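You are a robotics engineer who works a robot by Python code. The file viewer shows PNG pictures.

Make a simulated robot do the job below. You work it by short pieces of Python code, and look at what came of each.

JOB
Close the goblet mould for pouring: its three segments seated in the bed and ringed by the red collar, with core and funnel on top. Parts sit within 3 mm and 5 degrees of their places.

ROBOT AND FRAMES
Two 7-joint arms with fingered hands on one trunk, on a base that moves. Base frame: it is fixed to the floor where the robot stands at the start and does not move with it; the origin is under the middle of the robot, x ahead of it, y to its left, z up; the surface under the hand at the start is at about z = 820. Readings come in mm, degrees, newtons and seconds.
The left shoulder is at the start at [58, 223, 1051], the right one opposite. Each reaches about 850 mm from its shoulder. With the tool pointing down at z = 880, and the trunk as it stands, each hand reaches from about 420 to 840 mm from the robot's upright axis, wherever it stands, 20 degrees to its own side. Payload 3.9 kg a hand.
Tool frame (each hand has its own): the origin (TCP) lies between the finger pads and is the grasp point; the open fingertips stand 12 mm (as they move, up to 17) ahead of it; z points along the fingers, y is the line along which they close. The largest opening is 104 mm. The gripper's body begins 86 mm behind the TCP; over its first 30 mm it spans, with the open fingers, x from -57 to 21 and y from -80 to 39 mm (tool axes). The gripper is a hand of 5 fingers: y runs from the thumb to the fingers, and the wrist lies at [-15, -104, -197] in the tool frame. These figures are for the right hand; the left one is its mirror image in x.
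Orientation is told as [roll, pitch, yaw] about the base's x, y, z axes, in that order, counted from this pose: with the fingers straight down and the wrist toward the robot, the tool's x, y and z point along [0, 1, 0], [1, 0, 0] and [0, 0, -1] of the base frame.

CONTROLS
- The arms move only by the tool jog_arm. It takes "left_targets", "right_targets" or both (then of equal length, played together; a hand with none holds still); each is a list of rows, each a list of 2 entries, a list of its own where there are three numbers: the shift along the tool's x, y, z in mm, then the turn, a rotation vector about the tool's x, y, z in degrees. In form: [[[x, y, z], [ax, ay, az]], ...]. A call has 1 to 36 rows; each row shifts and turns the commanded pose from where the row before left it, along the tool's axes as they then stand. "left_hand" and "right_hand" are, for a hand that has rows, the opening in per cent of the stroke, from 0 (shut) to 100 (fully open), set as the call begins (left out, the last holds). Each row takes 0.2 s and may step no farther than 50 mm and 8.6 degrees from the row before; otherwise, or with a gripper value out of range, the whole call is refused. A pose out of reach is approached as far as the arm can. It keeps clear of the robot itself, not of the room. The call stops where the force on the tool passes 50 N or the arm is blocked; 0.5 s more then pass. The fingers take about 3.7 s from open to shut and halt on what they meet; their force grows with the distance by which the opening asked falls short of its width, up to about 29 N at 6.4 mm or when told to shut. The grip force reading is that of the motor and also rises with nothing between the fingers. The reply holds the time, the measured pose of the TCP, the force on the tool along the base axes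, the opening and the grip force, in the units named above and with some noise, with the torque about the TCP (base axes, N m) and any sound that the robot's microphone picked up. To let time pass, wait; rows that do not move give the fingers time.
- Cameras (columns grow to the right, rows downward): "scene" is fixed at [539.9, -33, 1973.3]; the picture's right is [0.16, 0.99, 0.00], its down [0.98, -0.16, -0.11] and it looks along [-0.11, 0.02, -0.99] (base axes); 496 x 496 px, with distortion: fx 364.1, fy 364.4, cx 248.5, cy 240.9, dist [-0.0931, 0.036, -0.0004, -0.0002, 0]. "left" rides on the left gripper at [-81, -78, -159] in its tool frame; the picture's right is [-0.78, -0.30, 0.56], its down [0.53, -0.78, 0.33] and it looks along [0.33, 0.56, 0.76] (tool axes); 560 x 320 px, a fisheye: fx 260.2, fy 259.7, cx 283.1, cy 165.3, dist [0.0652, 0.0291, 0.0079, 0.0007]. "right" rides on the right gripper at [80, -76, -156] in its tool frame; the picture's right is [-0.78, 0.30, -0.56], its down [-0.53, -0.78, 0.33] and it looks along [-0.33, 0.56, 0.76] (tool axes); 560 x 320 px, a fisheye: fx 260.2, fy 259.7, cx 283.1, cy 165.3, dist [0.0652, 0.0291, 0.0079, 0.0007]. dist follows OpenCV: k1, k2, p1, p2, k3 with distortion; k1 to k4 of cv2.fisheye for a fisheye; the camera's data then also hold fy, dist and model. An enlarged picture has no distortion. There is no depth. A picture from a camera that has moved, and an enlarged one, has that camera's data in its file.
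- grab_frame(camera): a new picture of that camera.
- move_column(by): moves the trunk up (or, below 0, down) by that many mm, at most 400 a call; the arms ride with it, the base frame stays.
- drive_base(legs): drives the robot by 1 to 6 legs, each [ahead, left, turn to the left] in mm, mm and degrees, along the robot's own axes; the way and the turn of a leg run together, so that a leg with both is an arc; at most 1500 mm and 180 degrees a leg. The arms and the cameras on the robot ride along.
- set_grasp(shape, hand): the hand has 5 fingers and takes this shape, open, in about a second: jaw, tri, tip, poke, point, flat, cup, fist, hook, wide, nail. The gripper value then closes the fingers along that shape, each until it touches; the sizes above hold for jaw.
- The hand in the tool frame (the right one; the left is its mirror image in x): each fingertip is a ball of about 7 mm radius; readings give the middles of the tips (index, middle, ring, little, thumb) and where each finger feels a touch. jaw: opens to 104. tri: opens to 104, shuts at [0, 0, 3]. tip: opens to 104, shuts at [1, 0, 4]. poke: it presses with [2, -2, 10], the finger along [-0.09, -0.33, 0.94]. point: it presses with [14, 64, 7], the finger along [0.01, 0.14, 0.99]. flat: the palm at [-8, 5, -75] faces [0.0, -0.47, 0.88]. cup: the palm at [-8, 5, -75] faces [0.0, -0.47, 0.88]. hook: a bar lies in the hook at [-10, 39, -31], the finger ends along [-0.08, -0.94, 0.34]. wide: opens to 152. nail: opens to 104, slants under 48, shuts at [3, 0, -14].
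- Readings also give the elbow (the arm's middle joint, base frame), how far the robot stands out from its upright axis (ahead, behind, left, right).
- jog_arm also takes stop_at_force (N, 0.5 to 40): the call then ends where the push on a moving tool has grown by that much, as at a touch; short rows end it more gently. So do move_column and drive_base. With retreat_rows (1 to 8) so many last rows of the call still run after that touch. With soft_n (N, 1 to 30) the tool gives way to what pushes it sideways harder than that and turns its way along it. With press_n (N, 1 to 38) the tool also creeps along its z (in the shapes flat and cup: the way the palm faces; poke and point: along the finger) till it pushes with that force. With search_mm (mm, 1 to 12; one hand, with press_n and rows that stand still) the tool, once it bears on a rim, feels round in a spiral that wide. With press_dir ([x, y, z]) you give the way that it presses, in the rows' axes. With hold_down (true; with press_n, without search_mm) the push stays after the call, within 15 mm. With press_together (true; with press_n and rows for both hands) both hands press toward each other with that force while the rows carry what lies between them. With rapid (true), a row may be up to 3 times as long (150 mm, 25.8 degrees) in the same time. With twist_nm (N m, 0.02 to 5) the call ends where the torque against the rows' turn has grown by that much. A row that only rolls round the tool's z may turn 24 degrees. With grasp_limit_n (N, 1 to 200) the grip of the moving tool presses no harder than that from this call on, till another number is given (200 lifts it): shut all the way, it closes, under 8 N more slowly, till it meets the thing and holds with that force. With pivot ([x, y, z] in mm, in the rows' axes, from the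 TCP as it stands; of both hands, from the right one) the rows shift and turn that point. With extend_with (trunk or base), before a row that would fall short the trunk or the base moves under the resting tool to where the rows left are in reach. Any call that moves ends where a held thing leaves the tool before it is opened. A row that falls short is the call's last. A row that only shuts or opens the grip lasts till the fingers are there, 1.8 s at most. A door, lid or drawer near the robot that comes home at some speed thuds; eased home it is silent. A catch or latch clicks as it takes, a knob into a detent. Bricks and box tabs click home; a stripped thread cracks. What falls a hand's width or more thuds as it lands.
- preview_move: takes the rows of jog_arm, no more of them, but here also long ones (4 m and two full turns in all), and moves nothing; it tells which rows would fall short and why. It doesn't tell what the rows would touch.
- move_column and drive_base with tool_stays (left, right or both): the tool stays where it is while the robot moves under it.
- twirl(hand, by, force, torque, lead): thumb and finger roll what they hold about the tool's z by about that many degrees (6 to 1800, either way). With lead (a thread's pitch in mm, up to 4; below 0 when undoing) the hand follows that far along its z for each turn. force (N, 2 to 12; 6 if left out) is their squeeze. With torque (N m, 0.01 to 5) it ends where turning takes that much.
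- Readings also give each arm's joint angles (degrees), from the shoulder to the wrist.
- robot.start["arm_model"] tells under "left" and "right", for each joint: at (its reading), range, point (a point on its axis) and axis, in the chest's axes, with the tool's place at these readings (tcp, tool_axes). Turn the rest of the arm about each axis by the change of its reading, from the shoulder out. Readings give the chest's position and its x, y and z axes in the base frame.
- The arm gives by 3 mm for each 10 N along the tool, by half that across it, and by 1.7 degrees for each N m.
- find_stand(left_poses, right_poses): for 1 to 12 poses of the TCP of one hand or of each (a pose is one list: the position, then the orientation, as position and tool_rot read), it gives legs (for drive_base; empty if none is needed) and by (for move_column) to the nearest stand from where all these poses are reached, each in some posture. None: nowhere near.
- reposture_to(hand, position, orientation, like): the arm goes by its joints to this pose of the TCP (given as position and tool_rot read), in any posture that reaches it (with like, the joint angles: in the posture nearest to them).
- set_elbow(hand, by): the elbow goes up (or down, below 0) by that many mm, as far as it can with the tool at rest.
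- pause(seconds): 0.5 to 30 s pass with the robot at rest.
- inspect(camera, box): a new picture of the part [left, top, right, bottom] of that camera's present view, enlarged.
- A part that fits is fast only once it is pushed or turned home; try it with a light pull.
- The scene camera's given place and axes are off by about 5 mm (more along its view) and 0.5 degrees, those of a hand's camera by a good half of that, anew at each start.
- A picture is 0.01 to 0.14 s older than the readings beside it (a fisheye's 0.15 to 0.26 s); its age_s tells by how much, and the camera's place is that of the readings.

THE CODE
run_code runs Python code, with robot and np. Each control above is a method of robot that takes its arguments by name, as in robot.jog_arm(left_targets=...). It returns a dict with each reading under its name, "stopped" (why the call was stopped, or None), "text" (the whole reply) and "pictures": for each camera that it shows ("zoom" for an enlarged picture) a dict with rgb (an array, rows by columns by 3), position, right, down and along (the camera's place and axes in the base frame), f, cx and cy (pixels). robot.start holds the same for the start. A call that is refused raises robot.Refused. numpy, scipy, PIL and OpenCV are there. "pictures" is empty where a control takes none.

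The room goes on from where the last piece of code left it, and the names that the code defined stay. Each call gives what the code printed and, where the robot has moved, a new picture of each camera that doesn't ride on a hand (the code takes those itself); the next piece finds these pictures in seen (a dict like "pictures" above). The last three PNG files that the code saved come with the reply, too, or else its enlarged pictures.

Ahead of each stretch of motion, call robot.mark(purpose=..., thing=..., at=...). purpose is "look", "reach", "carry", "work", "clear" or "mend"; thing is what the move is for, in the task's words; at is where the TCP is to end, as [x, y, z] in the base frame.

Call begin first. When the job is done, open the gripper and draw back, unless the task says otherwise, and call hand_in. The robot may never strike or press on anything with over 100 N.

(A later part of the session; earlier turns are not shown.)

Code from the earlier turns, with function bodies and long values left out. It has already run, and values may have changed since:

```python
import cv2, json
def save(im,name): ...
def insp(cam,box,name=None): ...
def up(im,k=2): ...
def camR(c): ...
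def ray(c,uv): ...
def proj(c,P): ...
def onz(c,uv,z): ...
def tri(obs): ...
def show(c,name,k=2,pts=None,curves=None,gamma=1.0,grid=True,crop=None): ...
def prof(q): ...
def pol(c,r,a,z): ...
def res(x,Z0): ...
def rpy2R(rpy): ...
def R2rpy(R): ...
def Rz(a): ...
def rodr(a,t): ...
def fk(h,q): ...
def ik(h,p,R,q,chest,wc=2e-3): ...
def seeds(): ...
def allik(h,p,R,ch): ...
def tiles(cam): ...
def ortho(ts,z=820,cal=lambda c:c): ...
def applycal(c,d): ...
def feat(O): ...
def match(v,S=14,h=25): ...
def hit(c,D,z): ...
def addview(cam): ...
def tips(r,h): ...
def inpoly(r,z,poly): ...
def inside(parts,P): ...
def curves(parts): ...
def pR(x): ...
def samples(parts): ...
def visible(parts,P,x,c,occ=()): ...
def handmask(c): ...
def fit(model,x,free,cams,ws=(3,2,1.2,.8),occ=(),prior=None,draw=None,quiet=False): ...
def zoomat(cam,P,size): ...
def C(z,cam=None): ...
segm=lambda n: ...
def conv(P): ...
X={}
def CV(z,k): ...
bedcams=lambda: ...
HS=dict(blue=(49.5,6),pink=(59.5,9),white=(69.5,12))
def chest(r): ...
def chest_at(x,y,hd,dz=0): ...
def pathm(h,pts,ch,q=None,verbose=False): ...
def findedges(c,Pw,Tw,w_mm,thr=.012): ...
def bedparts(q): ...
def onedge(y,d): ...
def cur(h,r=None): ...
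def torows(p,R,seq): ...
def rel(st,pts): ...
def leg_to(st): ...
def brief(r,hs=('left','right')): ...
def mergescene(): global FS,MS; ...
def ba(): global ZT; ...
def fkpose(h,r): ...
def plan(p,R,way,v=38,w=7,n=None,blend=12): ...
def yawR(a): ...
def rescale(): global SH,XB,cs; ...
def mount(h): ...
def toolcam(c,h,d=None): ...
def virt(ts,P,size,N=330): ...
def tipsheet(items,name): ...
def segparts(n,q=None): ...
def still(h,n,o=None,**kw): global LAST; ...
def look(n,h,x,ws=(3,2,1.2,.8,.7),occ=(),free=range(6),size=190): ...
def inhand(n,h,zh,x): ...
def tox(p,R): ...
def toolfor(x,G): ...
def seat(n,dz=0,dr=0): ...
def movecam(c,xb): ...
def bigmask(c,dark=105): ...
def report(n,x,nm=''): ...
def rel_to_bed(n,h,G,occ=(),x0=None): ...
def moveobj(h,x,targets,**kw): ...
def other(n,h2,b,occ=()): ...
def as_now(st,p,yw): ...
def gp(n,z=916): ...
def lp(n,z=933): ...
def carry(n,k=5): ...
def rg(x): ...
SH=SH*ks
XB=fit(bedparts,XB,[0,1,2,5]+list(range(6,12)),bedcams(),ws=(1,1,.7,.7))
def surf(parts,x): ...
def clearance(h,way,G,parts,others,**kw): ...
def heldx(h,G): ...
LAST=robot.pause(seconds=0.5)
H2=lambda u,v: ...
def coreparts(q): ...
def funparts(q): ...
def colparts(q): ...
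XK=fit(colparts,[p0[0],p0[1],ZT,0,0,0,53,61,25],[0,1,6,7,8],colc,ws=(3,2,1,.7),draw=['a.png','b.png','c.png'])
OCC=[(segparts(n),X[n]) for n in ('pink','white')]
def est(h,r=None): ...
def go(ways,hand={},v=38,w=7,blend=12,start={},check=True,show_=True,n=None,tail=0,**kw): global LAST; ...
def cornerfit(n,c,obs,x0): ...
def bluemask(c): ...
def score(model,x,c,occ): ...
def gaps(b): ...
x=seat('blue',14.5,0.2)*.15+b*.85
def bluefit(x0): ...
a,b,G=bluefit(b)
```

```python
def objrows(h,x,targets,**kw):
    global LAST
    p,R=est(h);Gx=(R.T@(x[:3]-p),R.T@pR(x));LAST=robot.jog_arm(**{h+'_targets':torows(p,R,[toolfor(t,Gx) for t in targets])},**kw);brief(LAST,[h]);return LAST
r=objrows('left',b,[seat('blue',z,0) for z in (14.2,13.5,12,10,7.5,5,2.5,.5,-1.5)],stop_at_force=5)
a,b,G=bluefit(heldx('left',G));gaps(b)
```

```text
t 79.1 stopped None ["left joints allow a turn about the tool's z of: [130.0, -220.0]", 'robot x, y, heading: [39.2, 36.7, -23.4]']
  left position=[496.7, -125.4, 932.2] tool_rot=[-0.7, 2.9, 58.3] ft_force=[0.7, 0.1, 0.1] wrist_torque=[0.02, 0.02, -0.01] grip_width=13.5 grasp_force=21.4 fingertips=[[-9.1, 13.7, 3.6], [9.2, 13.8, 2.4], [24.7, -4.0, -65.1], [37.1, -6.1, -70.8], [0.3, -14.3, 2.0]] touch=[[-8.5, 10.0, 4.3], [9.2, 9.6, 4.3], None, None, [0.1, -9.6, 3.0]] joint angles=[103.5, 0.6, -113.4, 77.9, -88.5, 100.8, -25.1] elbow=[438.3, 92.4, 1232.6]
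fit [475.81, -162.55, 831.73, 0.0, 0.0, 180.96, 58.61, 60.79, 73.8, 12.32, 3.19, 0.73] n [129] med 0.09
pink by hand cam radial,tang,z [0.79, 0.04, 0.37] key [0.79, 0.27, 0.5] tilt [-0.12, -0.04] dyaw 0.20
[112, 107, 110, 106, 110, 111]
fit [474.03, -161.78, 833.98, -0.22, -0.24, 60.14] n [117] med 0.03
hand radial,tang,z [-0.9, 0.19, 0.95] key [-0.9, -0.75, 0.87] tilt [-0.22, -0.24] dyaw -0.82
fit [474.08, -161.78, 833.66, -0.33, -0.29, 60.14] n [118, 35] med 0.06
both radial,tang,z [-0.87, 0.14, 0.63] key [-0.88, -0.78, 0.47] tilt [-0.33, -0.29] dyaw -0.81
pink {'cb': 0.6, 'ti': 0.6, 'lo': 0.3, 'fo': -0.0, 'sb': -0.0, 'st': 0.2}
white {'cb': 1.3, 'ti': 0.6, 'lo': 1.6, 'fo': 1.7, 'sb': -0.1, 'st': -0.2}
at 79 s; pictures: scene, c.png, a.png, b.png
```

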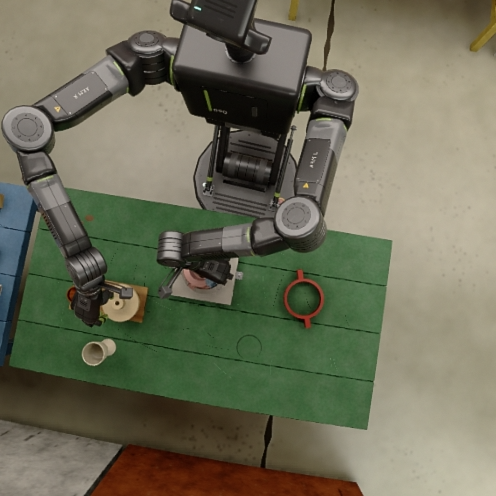

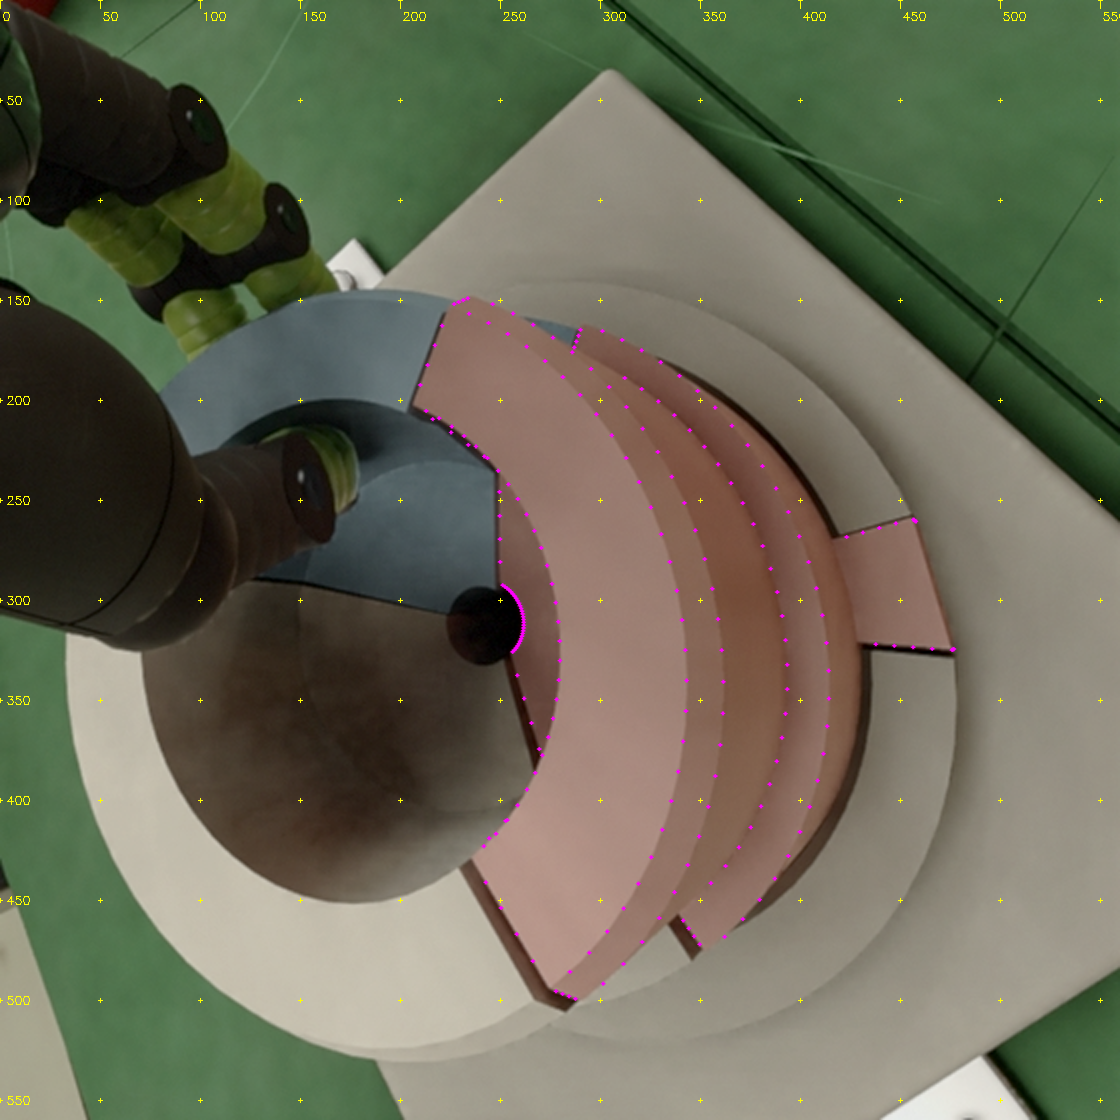

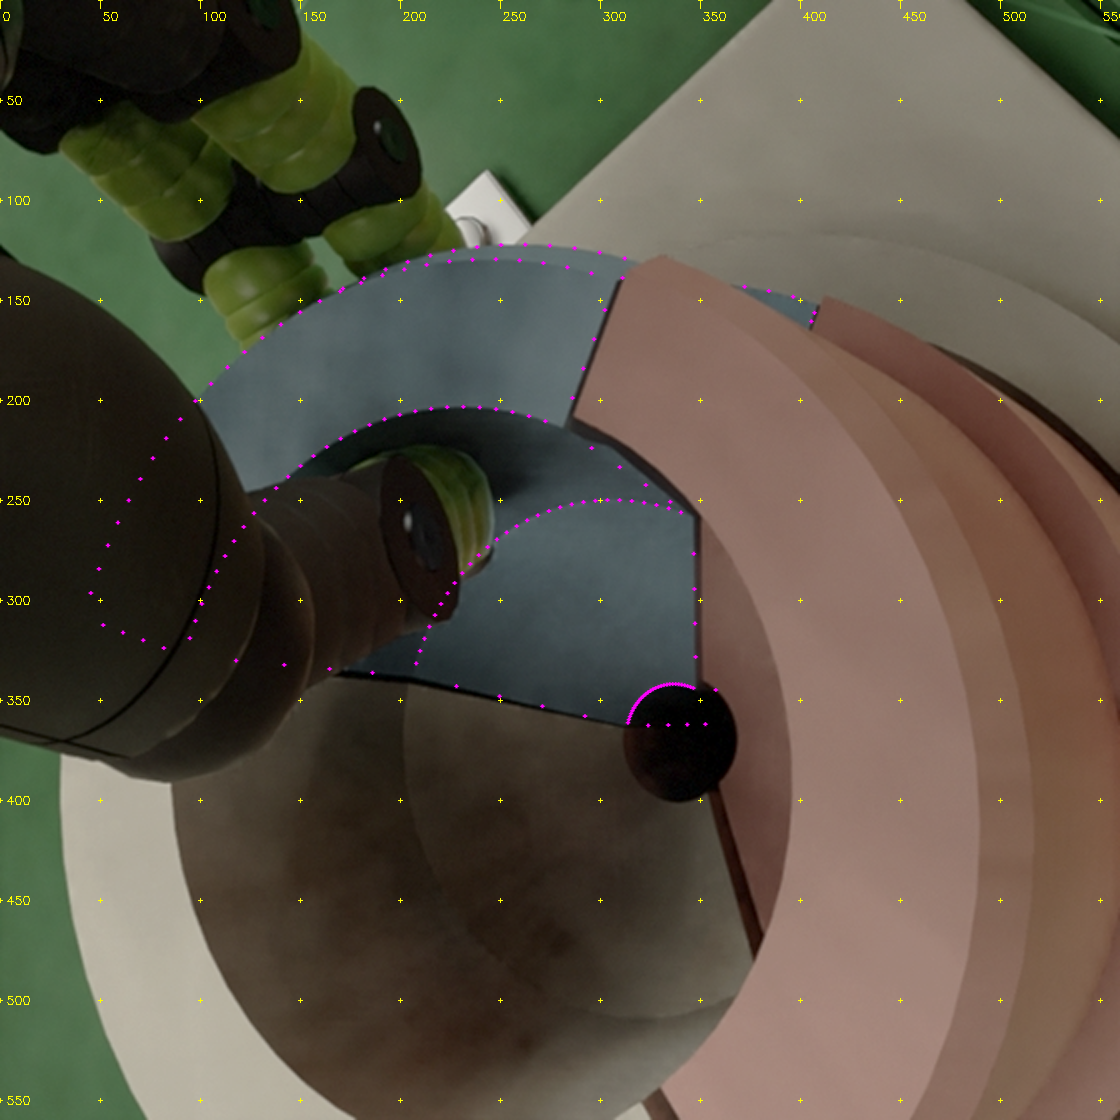

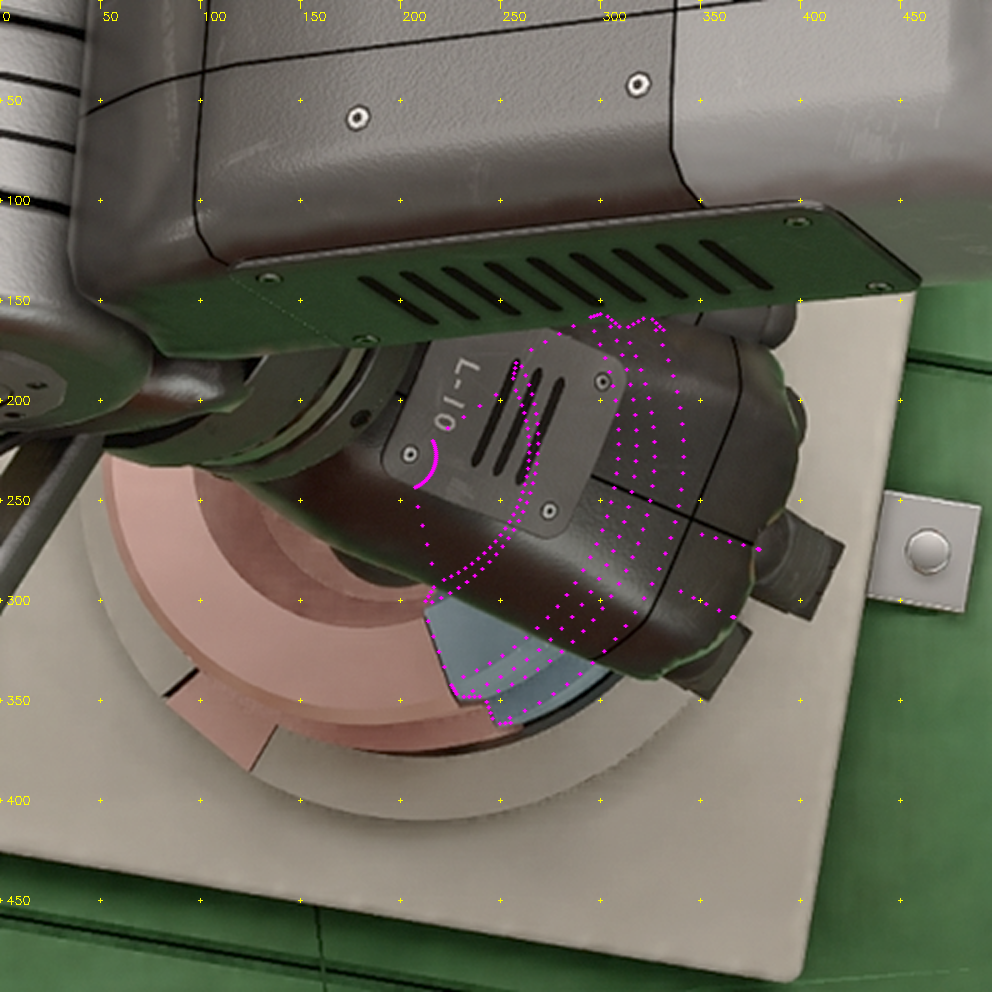

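```python
x=seat('blue',0,0.1);x[2]=b[2]+.3
r=objrows('left',b,[x])
robot.mark(purpose='clear',thing='blue mould segment',at=[497,-125,985])
still('left',1,36)
robot.mark(purpose='reach',thing='red collar',at=[616,117,836])
p,R=est('left');YK=33
gk=np.r_[XK[:2],900]-yawR(YK)@[7,0,0]
go({'left':[(p+[0,0,52],R),(np.r_[540,-35,980],yawR(50)),(gk,yawR(YK))]})
LAST=robot.set_grasp(shape='wide',hand='left');brief(LAST,['left'])
zt=C(zoomat('scene',XB[:3]+[0,0,50],200));X['blue']=seat('blue')
for n in X:
    X[n]=fit(segm(n),X[n],[0,1,5],[zt],ws=(1.5,1,.7),draw=['a.png'],occ=[(segparts(m),X[m]) for m in X if m!=n]);report(n,X[n],n)
z=zoomat('left',est('left')[0]+[0,0,0],260);show(z,'b.png',gamma=.6,pts=proj(C(z),tips(LAST,'left')))
z=zoomat('scene',est('left')[0]+[0,0,0],260);show(z,'c.png',gamma=.6,pts=proj(C(z),tips(LAST,'left')))
```

```text
t 79.5 stopped None ["left joints allow a turn about the tool's z of: [130.0, -220.0]", 'robot x, y, heading: [39.2, 36.7, -23.4]']
  left position=[497.7, -125.4, 931.6] tool_rot=[-0.6, 2.8, 59.1] ft_force=[0.7, -1.3, -0.6] wrist_torque=[0.03, 0.0, 0.02] grip_width=13.5 grasp_force=20.9 fingertips=[[-9.1, 13.7, 3.6], [9.2, 13.8, 2.4], [24.7, -4.0, -65.1], [37.1, -6.1, -70.8], [0.3, -14.3, 2.0]] touch=[[-8.1, 9.9, 4.1], [9.1, 8.6, 3.9], None, None, [-0.8, -10.1, 3.3]] joint angles=[103.3, 0.5, -113.4, 77.3, -88.2, 101.1, -24.7] elbow=[438.3, 92.4, 1232.6]
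t 81.3 stopped None ["left joints allow a turn about the tool's z of: [130.0, -220.0]", 'robot x, y, heading: [39.2, 36.7, -23.4]']
  left position=[496.8, -125.1, 931.3] tool_rot=[-0.6, 2.8, 59.2] ft_force=[0.4, -0.6, -0.2] mean force=[0.02, -0.15, 0.41] wrist_torque=[0.0, 0.02, -0.01] grip_width=37.0 grasp_force=0.1 fingertips=[[-9.9, 25.6, 4.2], [9.2, 25.7, 3.5], [25.6, -6.2, -56.7], [36.7, -8.5, -62.7], [0.3, -27.0, 2.7]] joint angles=[103.2, 0.4, -113.4, 77.3, -88.2, 101.0, -24.6] elbow=[437.2, 92.9, 1230.5]
t 84.8 stopped None ["left joints allow a turn about the tool's z of: [80.0, -260.0]", 'robot x, y, heading: [39.2, 36.7, -23.4]']
  left position=[616.9, 116.4, 898.8] tool_rot=[0.1, 0.3, 33.0] ft_force=[-0.9, -0.6, 0.5] wrist_torque=[0.0, 0.02, 0.01] grip_width=37.3 grasp_force=0.0 fingertips=[[-9.9, 25.6, 4.2], [9.2, 25.7, 3.5], [24.7, -6.6, -55.3], [35.7, -8.9, -62.3], [0.3, -27.0, 2.7]] joint angles=[108.3, 43.9, -125.8, 105.5, -118.4, 81.5, -56.7] elbow=[454.2, 339.3, 1230.7]
t 85.7 stopped None ['robot x, y, heading: [39.2, 36.7, -23.4]']
  left position=[616.8, 116.4, 898.8] tool_rot=[0.2, 0.5, 32.9] ft_force=[0.2, 0.2, 0.4] wrist_torque=[-0.01, -0.01, 0.02] grip_width=148.7 grasp_force=0.0 fingertips=[[-6.5, 82.7, -13.7], [11.1, 78.7, -9.6], [29.3, 75.7, -11.7], [46.7, 69.9, -29.3], [0.8, -81.6, -13.1]] joint angles=[108.3, 43.9, -125.8, 105.5, -118.5, 81.5, -56.7] elbow=[454.2, 339.3, 1230.7]
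fit [474.92, -161.35, 833.03, 0.0, 0.0, 61.0] n [210] med 0.06
blue radial,tang,z [-0.09, -0.38, 0.0] key [-0.09, -0.33, 0.0] tilt [0.0, 0.0] dyaw 0.05
fit [475.45, -161.43, 833.01, 0.0, 0.0, -48.94] n [201] med 0.04
pink radial,tang,z [0.8, 0.39, -0.02] key [0.8, 0.52, -0.02] tilt [0.0, 0.0] dyaw 0.11
fit [473.95, -160.99, 833.03, 0.0, 0.0, -178.92] n [194] med 0.08
white radial,tang,z [0.67, -0.11, 0.0] key [0.67, 0.03, 0.0] tilt [0.0, 0.0] dyaw 0.12
at 86 s; pictures: scene, a.png, b.png, c.png
```

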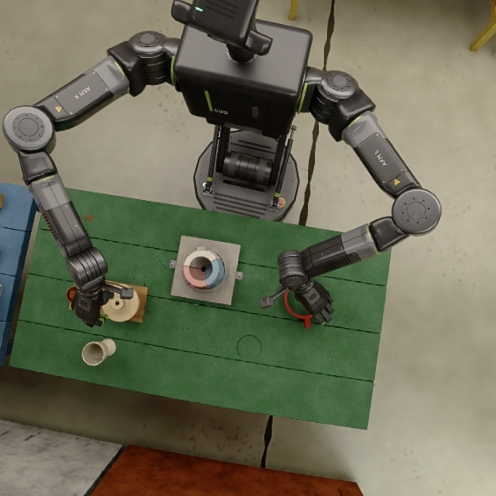

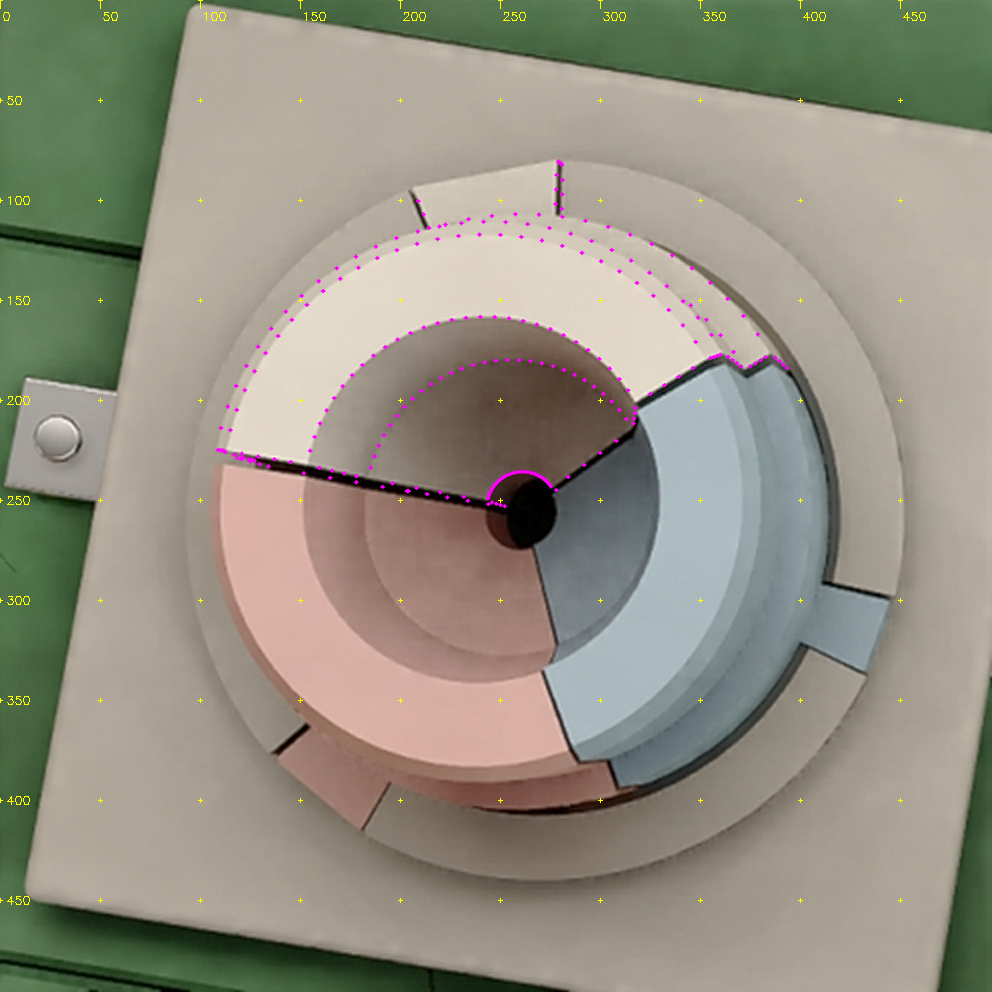

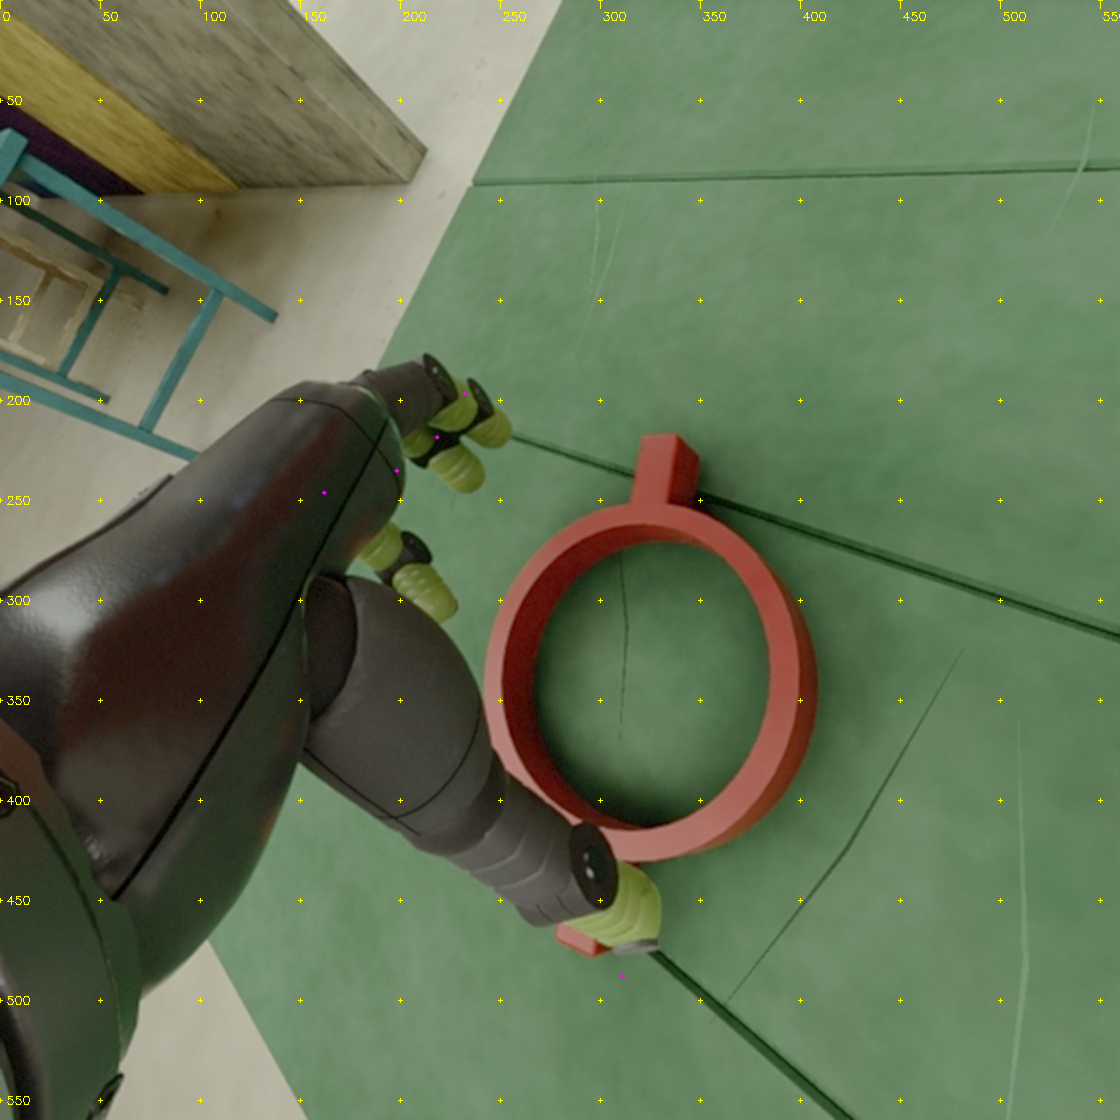

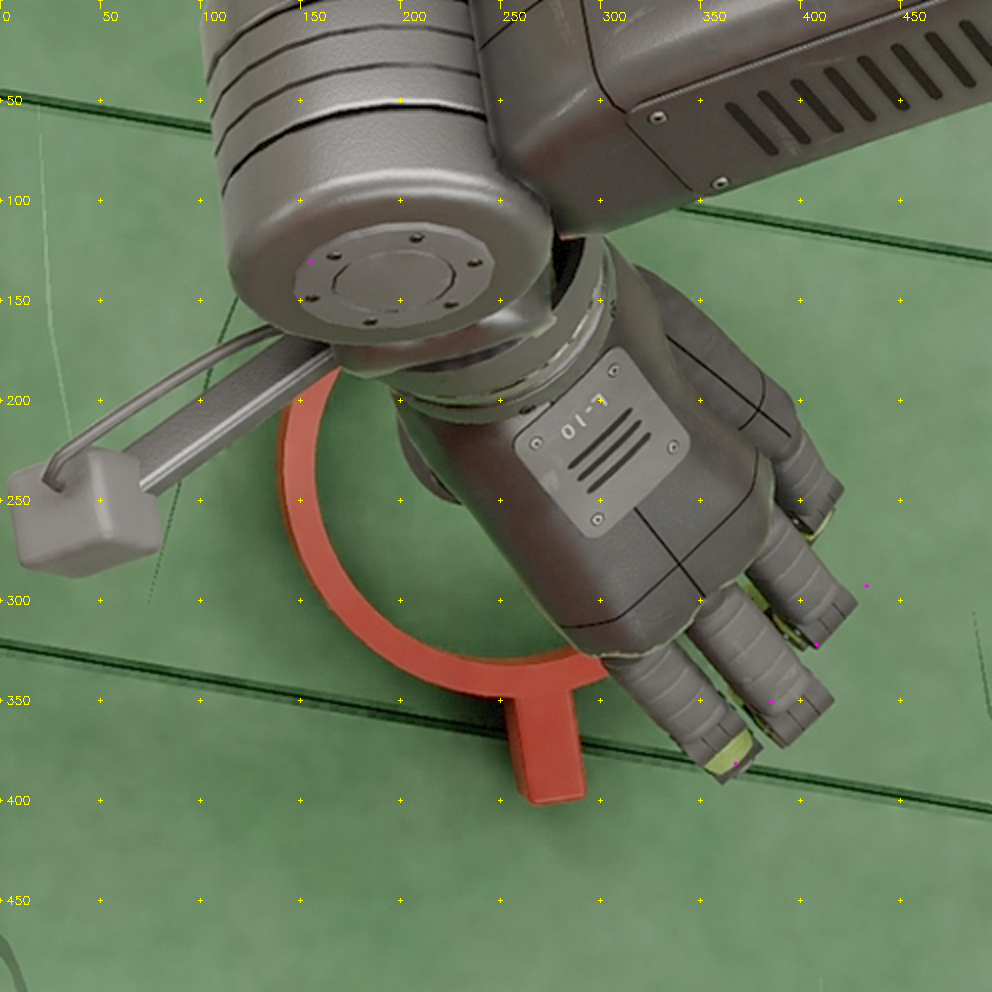

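```python
def redmask(c):
    c=dict(c);im=cv2.GaussianBlur(c['rgb'],(0,0),1).astype(float);m=((im[...,0]>im[...,1]*1.75+5)&(im[...,0]>30)).astype(np.uint8)
    m=cv2.morphologyEx(m,cv2.MORPH_OPEN,np.ones((3,3),np.uint8));hm=handmask(c);c['hm']=(1-cv2.dilate(m,np.ones((7,7),np.uint8)))|cv2.erode(hm,np.ones((3,3),np.uint8));return c
zk=zoomat('left',XK[:3],200);xk=fit(colparts,XK,[0,1,2],[redmask(C(zk))],ws=(3,2,1,.7),draw=['a.png']);print(inhand('','left',zk,xk)[0])
g=np.r_[XK[:2],836]-yawR(YK)@[6,0,0]
r=go({'left':[(g,yawR(YK))]},hand={'left':89},v=14,tail=2)
zk=zoomat('left',XK[:3],220);xk=fit(colparts,XK,[0,1,2],[redmask(C(zk))],ws=(3,2,1,.7),draw=['a.png']);print(inhand('','left',zk,xk)[0])
show(zk,'b.png',gamma=.6,pts=proj(toolcam(zk,'left'),LAST['left_fingertips']))
```

```text
fit [614.21, 122.23, 817.85, 0.0, 0.0, 0.0, 52.49, 60.9, 23.6] n [181] med 0.04
[ 5.8  1.1 82.5]
t 88.0 stopped None ["left joints allow a turn about the tool's z of: [80.0, -260.0]", 'robot x, y, heading: [39.2, 36.7, -23.4]']
  left position=[617.1, 119.2, 836.7] tool_rot=[-0.1, -0.3, 33.0] ft_force=[0.6, 0.3, -0.2] mean force=[-0.38, -0.14, -0.11] wrist_torque=[0.01, 0.01, 0.01] grip_width=135.5 grasp_force=0.0 fingertips=[[-5.8, 74.4, -6.7], [10.8, 73.9, -5.0], [26.9, 74.9, -9.5], [44.0, 72.4, -30.9], [-0.7, -76.6, -7.7]] joint angles=[97.8, 43.1, -124.0, 102.0, -126.6, 79.2, -52.9] elbow=[461.4, 329.5, 1187.0]
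fit [614.75, 123.31, 816.42, 0.0, 0.0, 0.0, 52.49, 60.9, 23.6] n [119] med 0.04
[ 5.5  0.8 20.1]
at 88 s; pictures: scene, a.png, b.png
```

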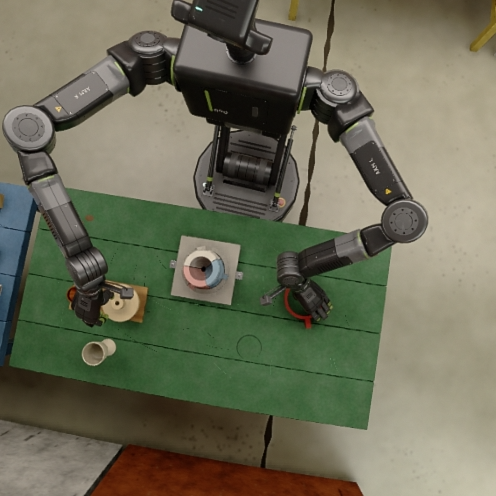

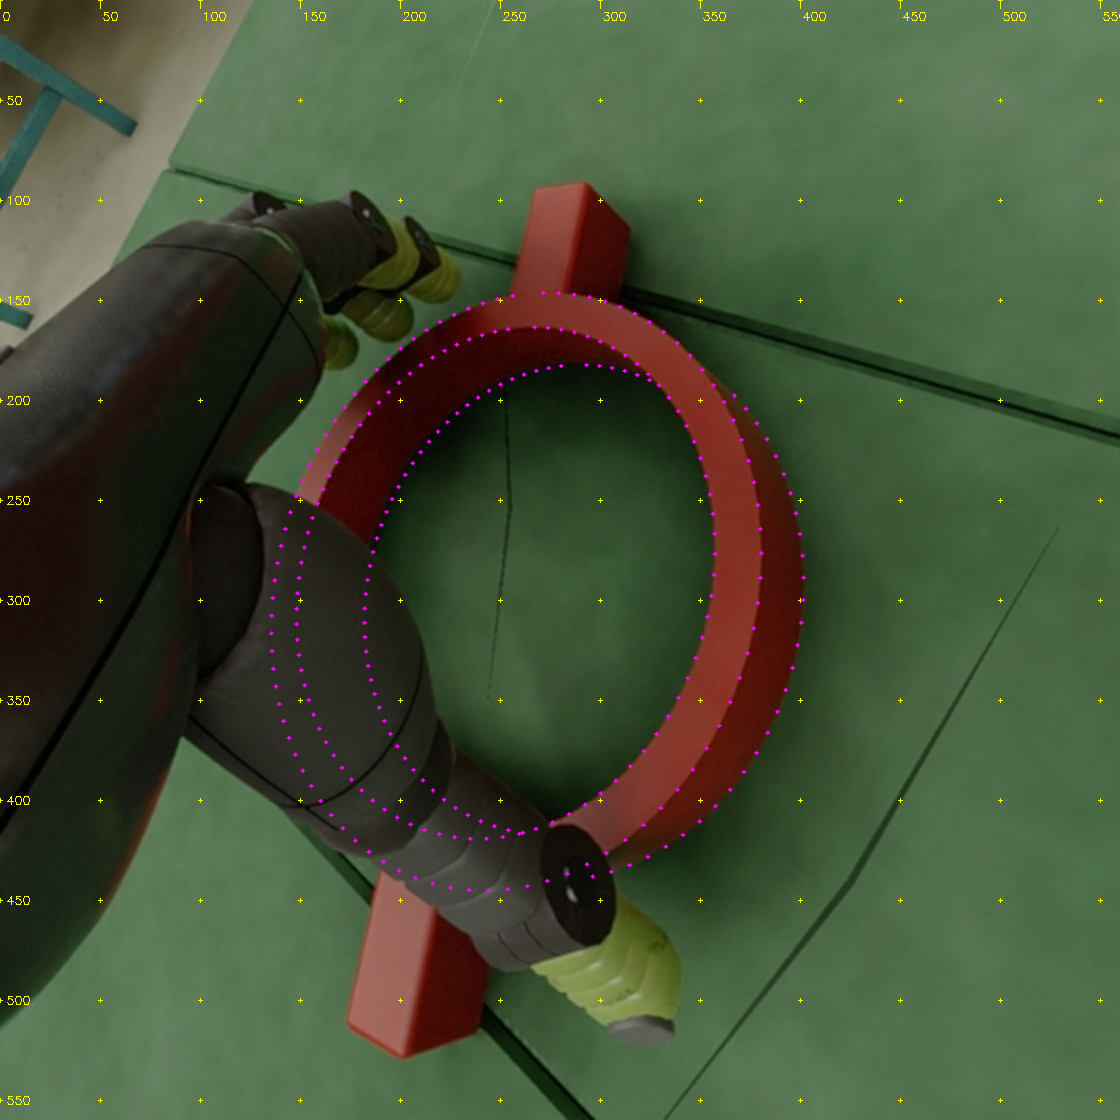

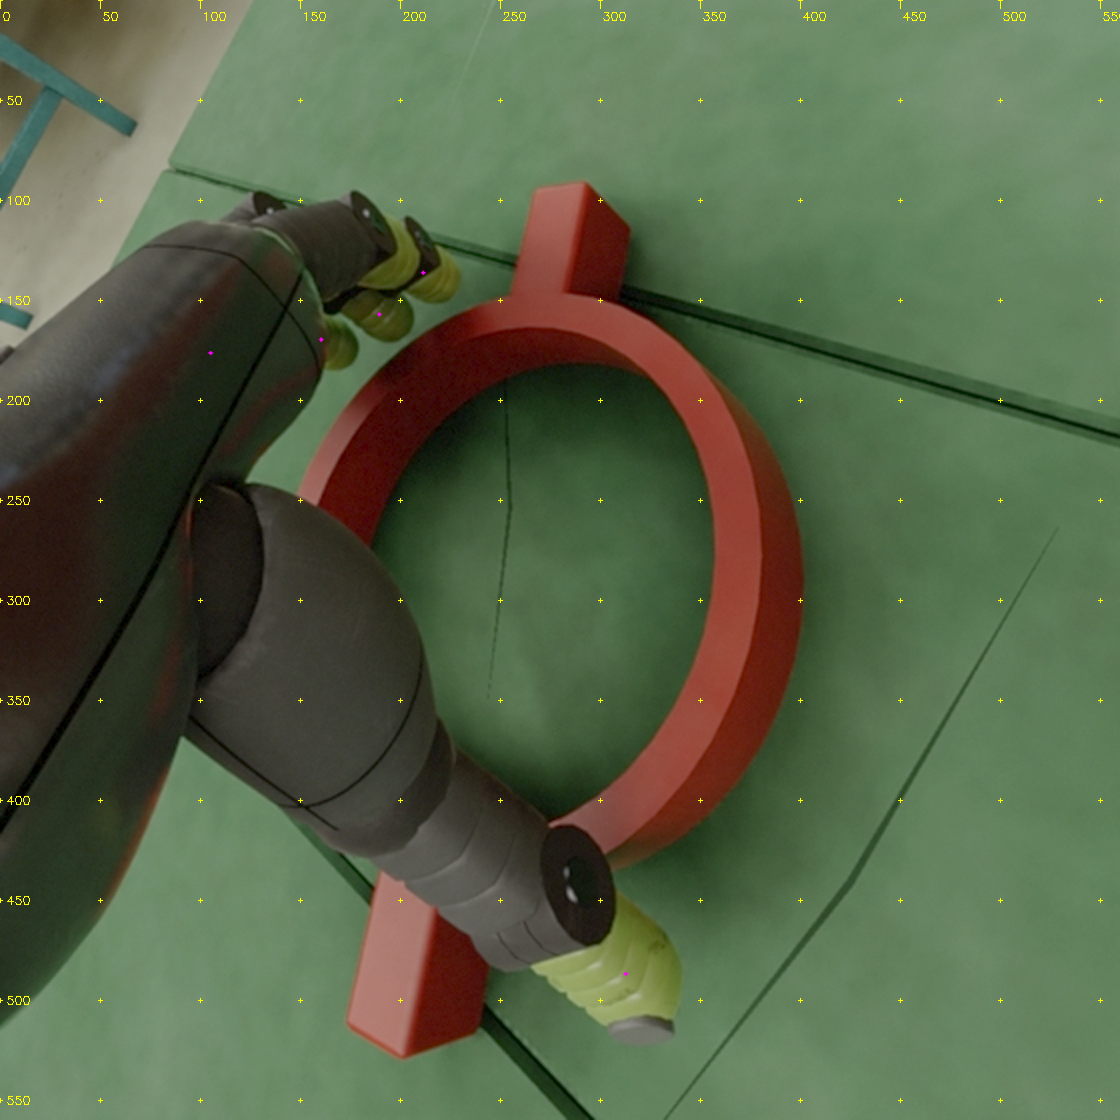

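```python
tc=toolcam(zk,'left')
def onx(c,u,x): o,d=ray(c,H2(*u));return o+d*(x-o[0])/d[0]
for x in (-8,-10): print('thumb IP hub',onx(tc,(575,882),x))
print('thumb ball',onx(tc,(637,980),0),'mid prox',onx(tc,(465,812),0),'mcp',onx(tc,(400,745),0),'base',onx(tc,(215,560),0))
print('index PIP',onx(tc,(369,220),-16),'DIP',onx(tc,(420,241),-14),'ball',onx(tc,(433,276),-6))
z=zoomat('left',est('left')[0]+est('left')[1]@[0,-65,-10],90);show(z,'a.png',gamma=.6)
```

```text
thumb IP hub [ -8.  -64.3 -26.8]
thumb IP hub [-10.  -64.7 -30.3]
thumb ball [  0.  -77.9  -3.4] mid prox [  0.  -51.4 -37.7] mcp [  0.  -41.9 -49.1] base [  0.  -18.3 -78.6]
index PIP [-16.   60.  -41.7] DIP [-14.   70.6 -18.9] ball [-6.  75.5 -2.5]
at 88 s; pictures: a.png
```

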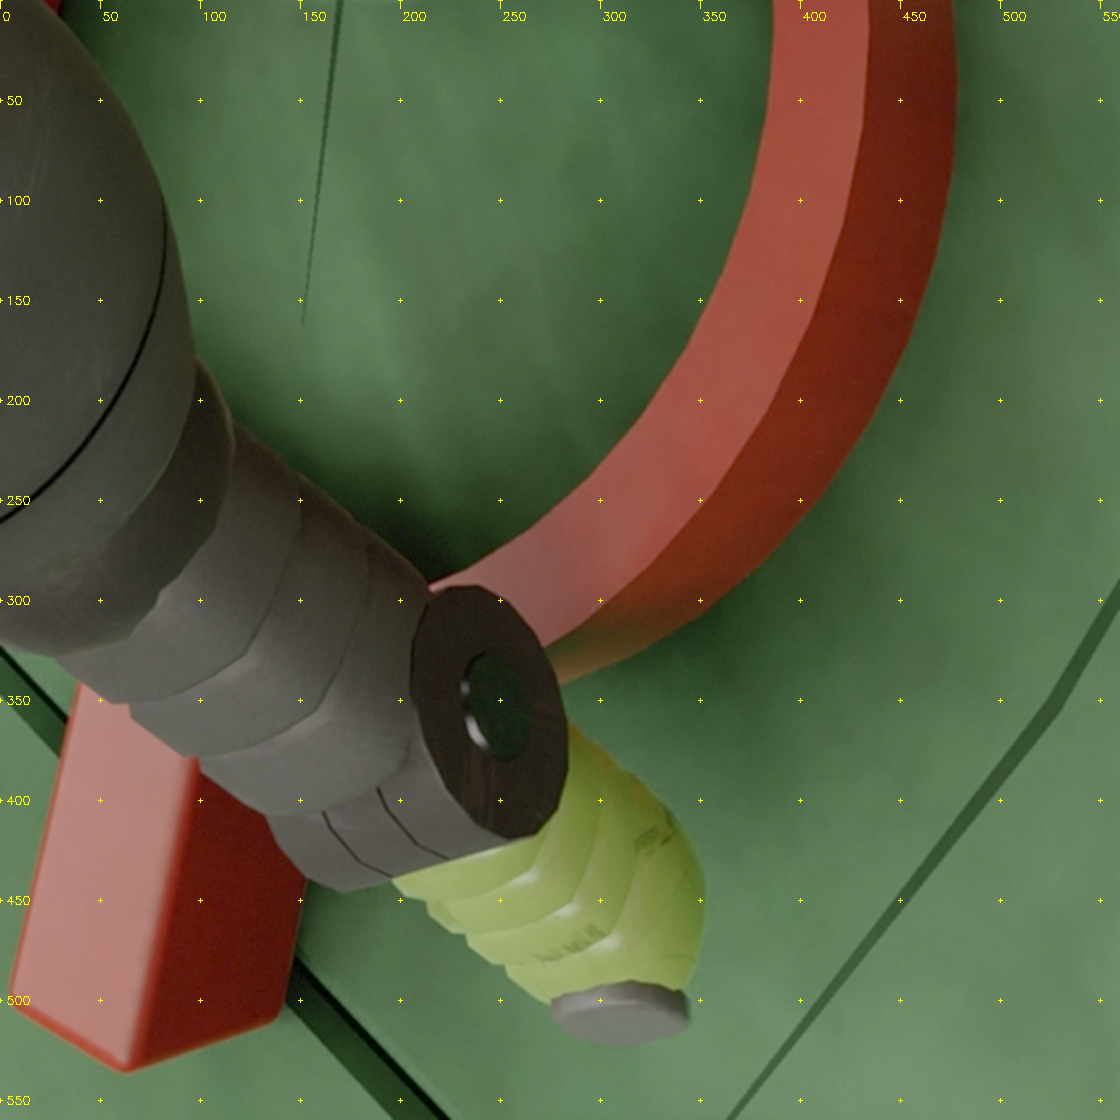

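```python
Z=[[0,0,0],[0,0,0]]
LAST=robot.jog_arm(left_targets=[[[0,.8,2.2],[0,0,0]]]+[Z]*4,left_hand=71,grasp_limit_n=14);brief(LAST,['left'])
def colfit(x0,free=(0,1,2,3,4),occ=(),ws=(3,2,1.2,.7,.7)):
    zk=zoomat('left',x0[:3]+[0,0,12],190);xk=fit(colparts,np.r_[x0[:6],XK[6:]],free,[redmask(C(zk))],ws=ws,draw=['a.png'],occ=occ);G=inhand('','left',zk,xk);print('in hand',G[0],G[1][:,2]*57.3);return xk,G,zk
xk,GK,zk=colfit(XK)
```

```text
t 89.4 stopped None ["left joints allow a turn about the tool's z of: [80.0, -260.0]", 'robot x, y, heading: [39.2, 36.7, -23.4]']
  left position=[617.8, 117.3, 836.7] tool_rot=[-0.2, -0.5, 32.9] ft_force=[-0.6, 0.6, 4.9] mean force=[-0.46, 0.69, 2.72] wrist_torque=[0.03, -0.18, 0.02] grip_width=113.3 grasp_force=14.3 fingertips=[[-7.0, 66.2, -1.0], [11.1, 64.5, 1.3], [27.9, 62.0, 0.8], [42.1, 53.3, -17.6], [-1.0, -65.7, -1.7]] touch=[[-6.3, 59.8, -6.6], [10.4, 60.8, 0.6], [27.4, 57.0, -3.0], None, [-1.2, -59.4, -8.1]] joint angles=[97.7, 43.0, -124.0, 101.9, -126.9, 79.1, -52.8] elbow=[461.4, 329.5, 1187.0]
fit [614.32, 121.87, 818.11, 0.04, -0.22, 0.0, 52.49, 60.9, 23.6] n [108] med 0.04
in hand [ 5.  -0.5 19.5] [ -0.1   0.4 -57.3]
at 89 s; pictures: scene, a.png
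```

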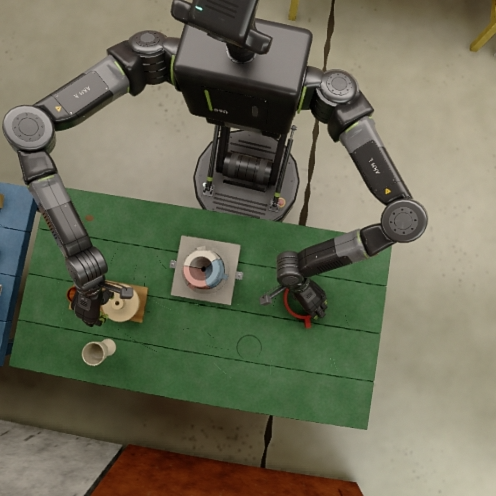

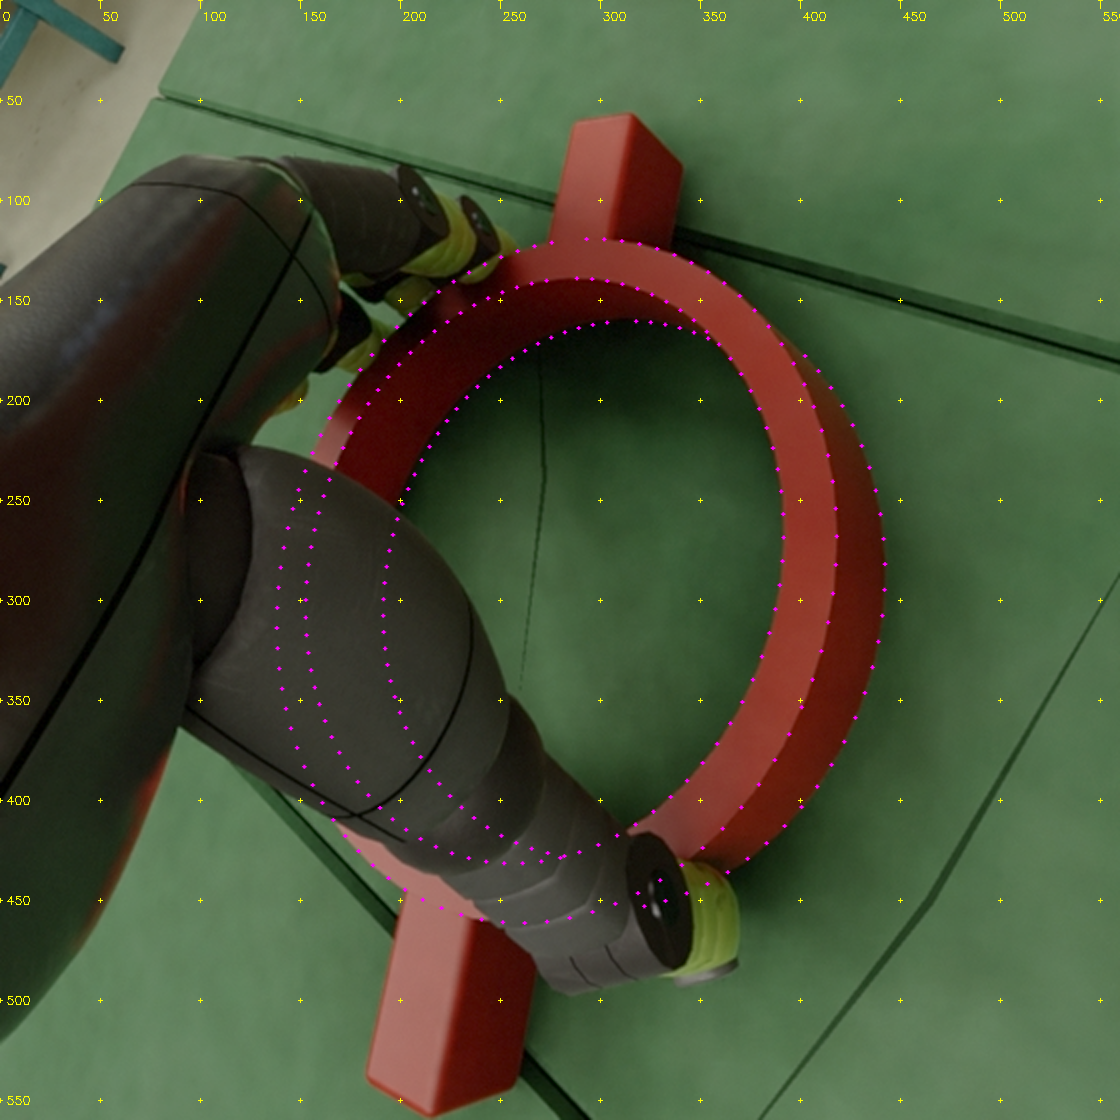

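```python
robot.mark(purpose='carry',thing='red collar',at=[477,-166,915])
p,R=est('left');go({'left':[(p+[0,0,28],R)]},v=9,tail=1)
xk,GK,zk=colfit(heldx('left',GK),ws=(5,4,3,2,1.2,.7,.7))
```

```text
t 91.0 stopped None ["left joints allow a turn about the tool's z of: [80.0, -260.0]", 'robot x, y, heading: [39.2, 36.7, -23.4]']
  left position=[617.8, 117.3, 861.5] tool_rot=[-0.2, -0.3, 33.0] ft_force=[0.4, 0.3, -1.3] wrist_torque=[-0.05, -0.01, 0.0] grip_width=112.1 grasp_force=13.8 fingertips=[[-6.9, 64.6, -0.1], [11.1, 64.5, 1.3], [27.8, 62.1, -1.4], [42.9, 53.7, -16.4], [0.2, -65.8, -1.7]] touch=[[-6.2, 58.9, -6.0], [11.1, 59.7, 0.2], [25.9, 57.1, -3.0], None, [0.9, -60.1, -7.4]] joint angles=[100.8, 44.4, -122.8, 103.9, -124.5, 81.3, -54.9] elbow=[455.2, 337.6, 1202.1]
fit [615.23, 123.55, 843.35, 1.02, 0.73, 0.08, 52.49, 60.9, 23.6] n [120] med 0.05
in hand [ 5.8 -0.5 20.8] [ -1.5   0.5 -57.3]
at 91 s; pictures: scene, a.png
```

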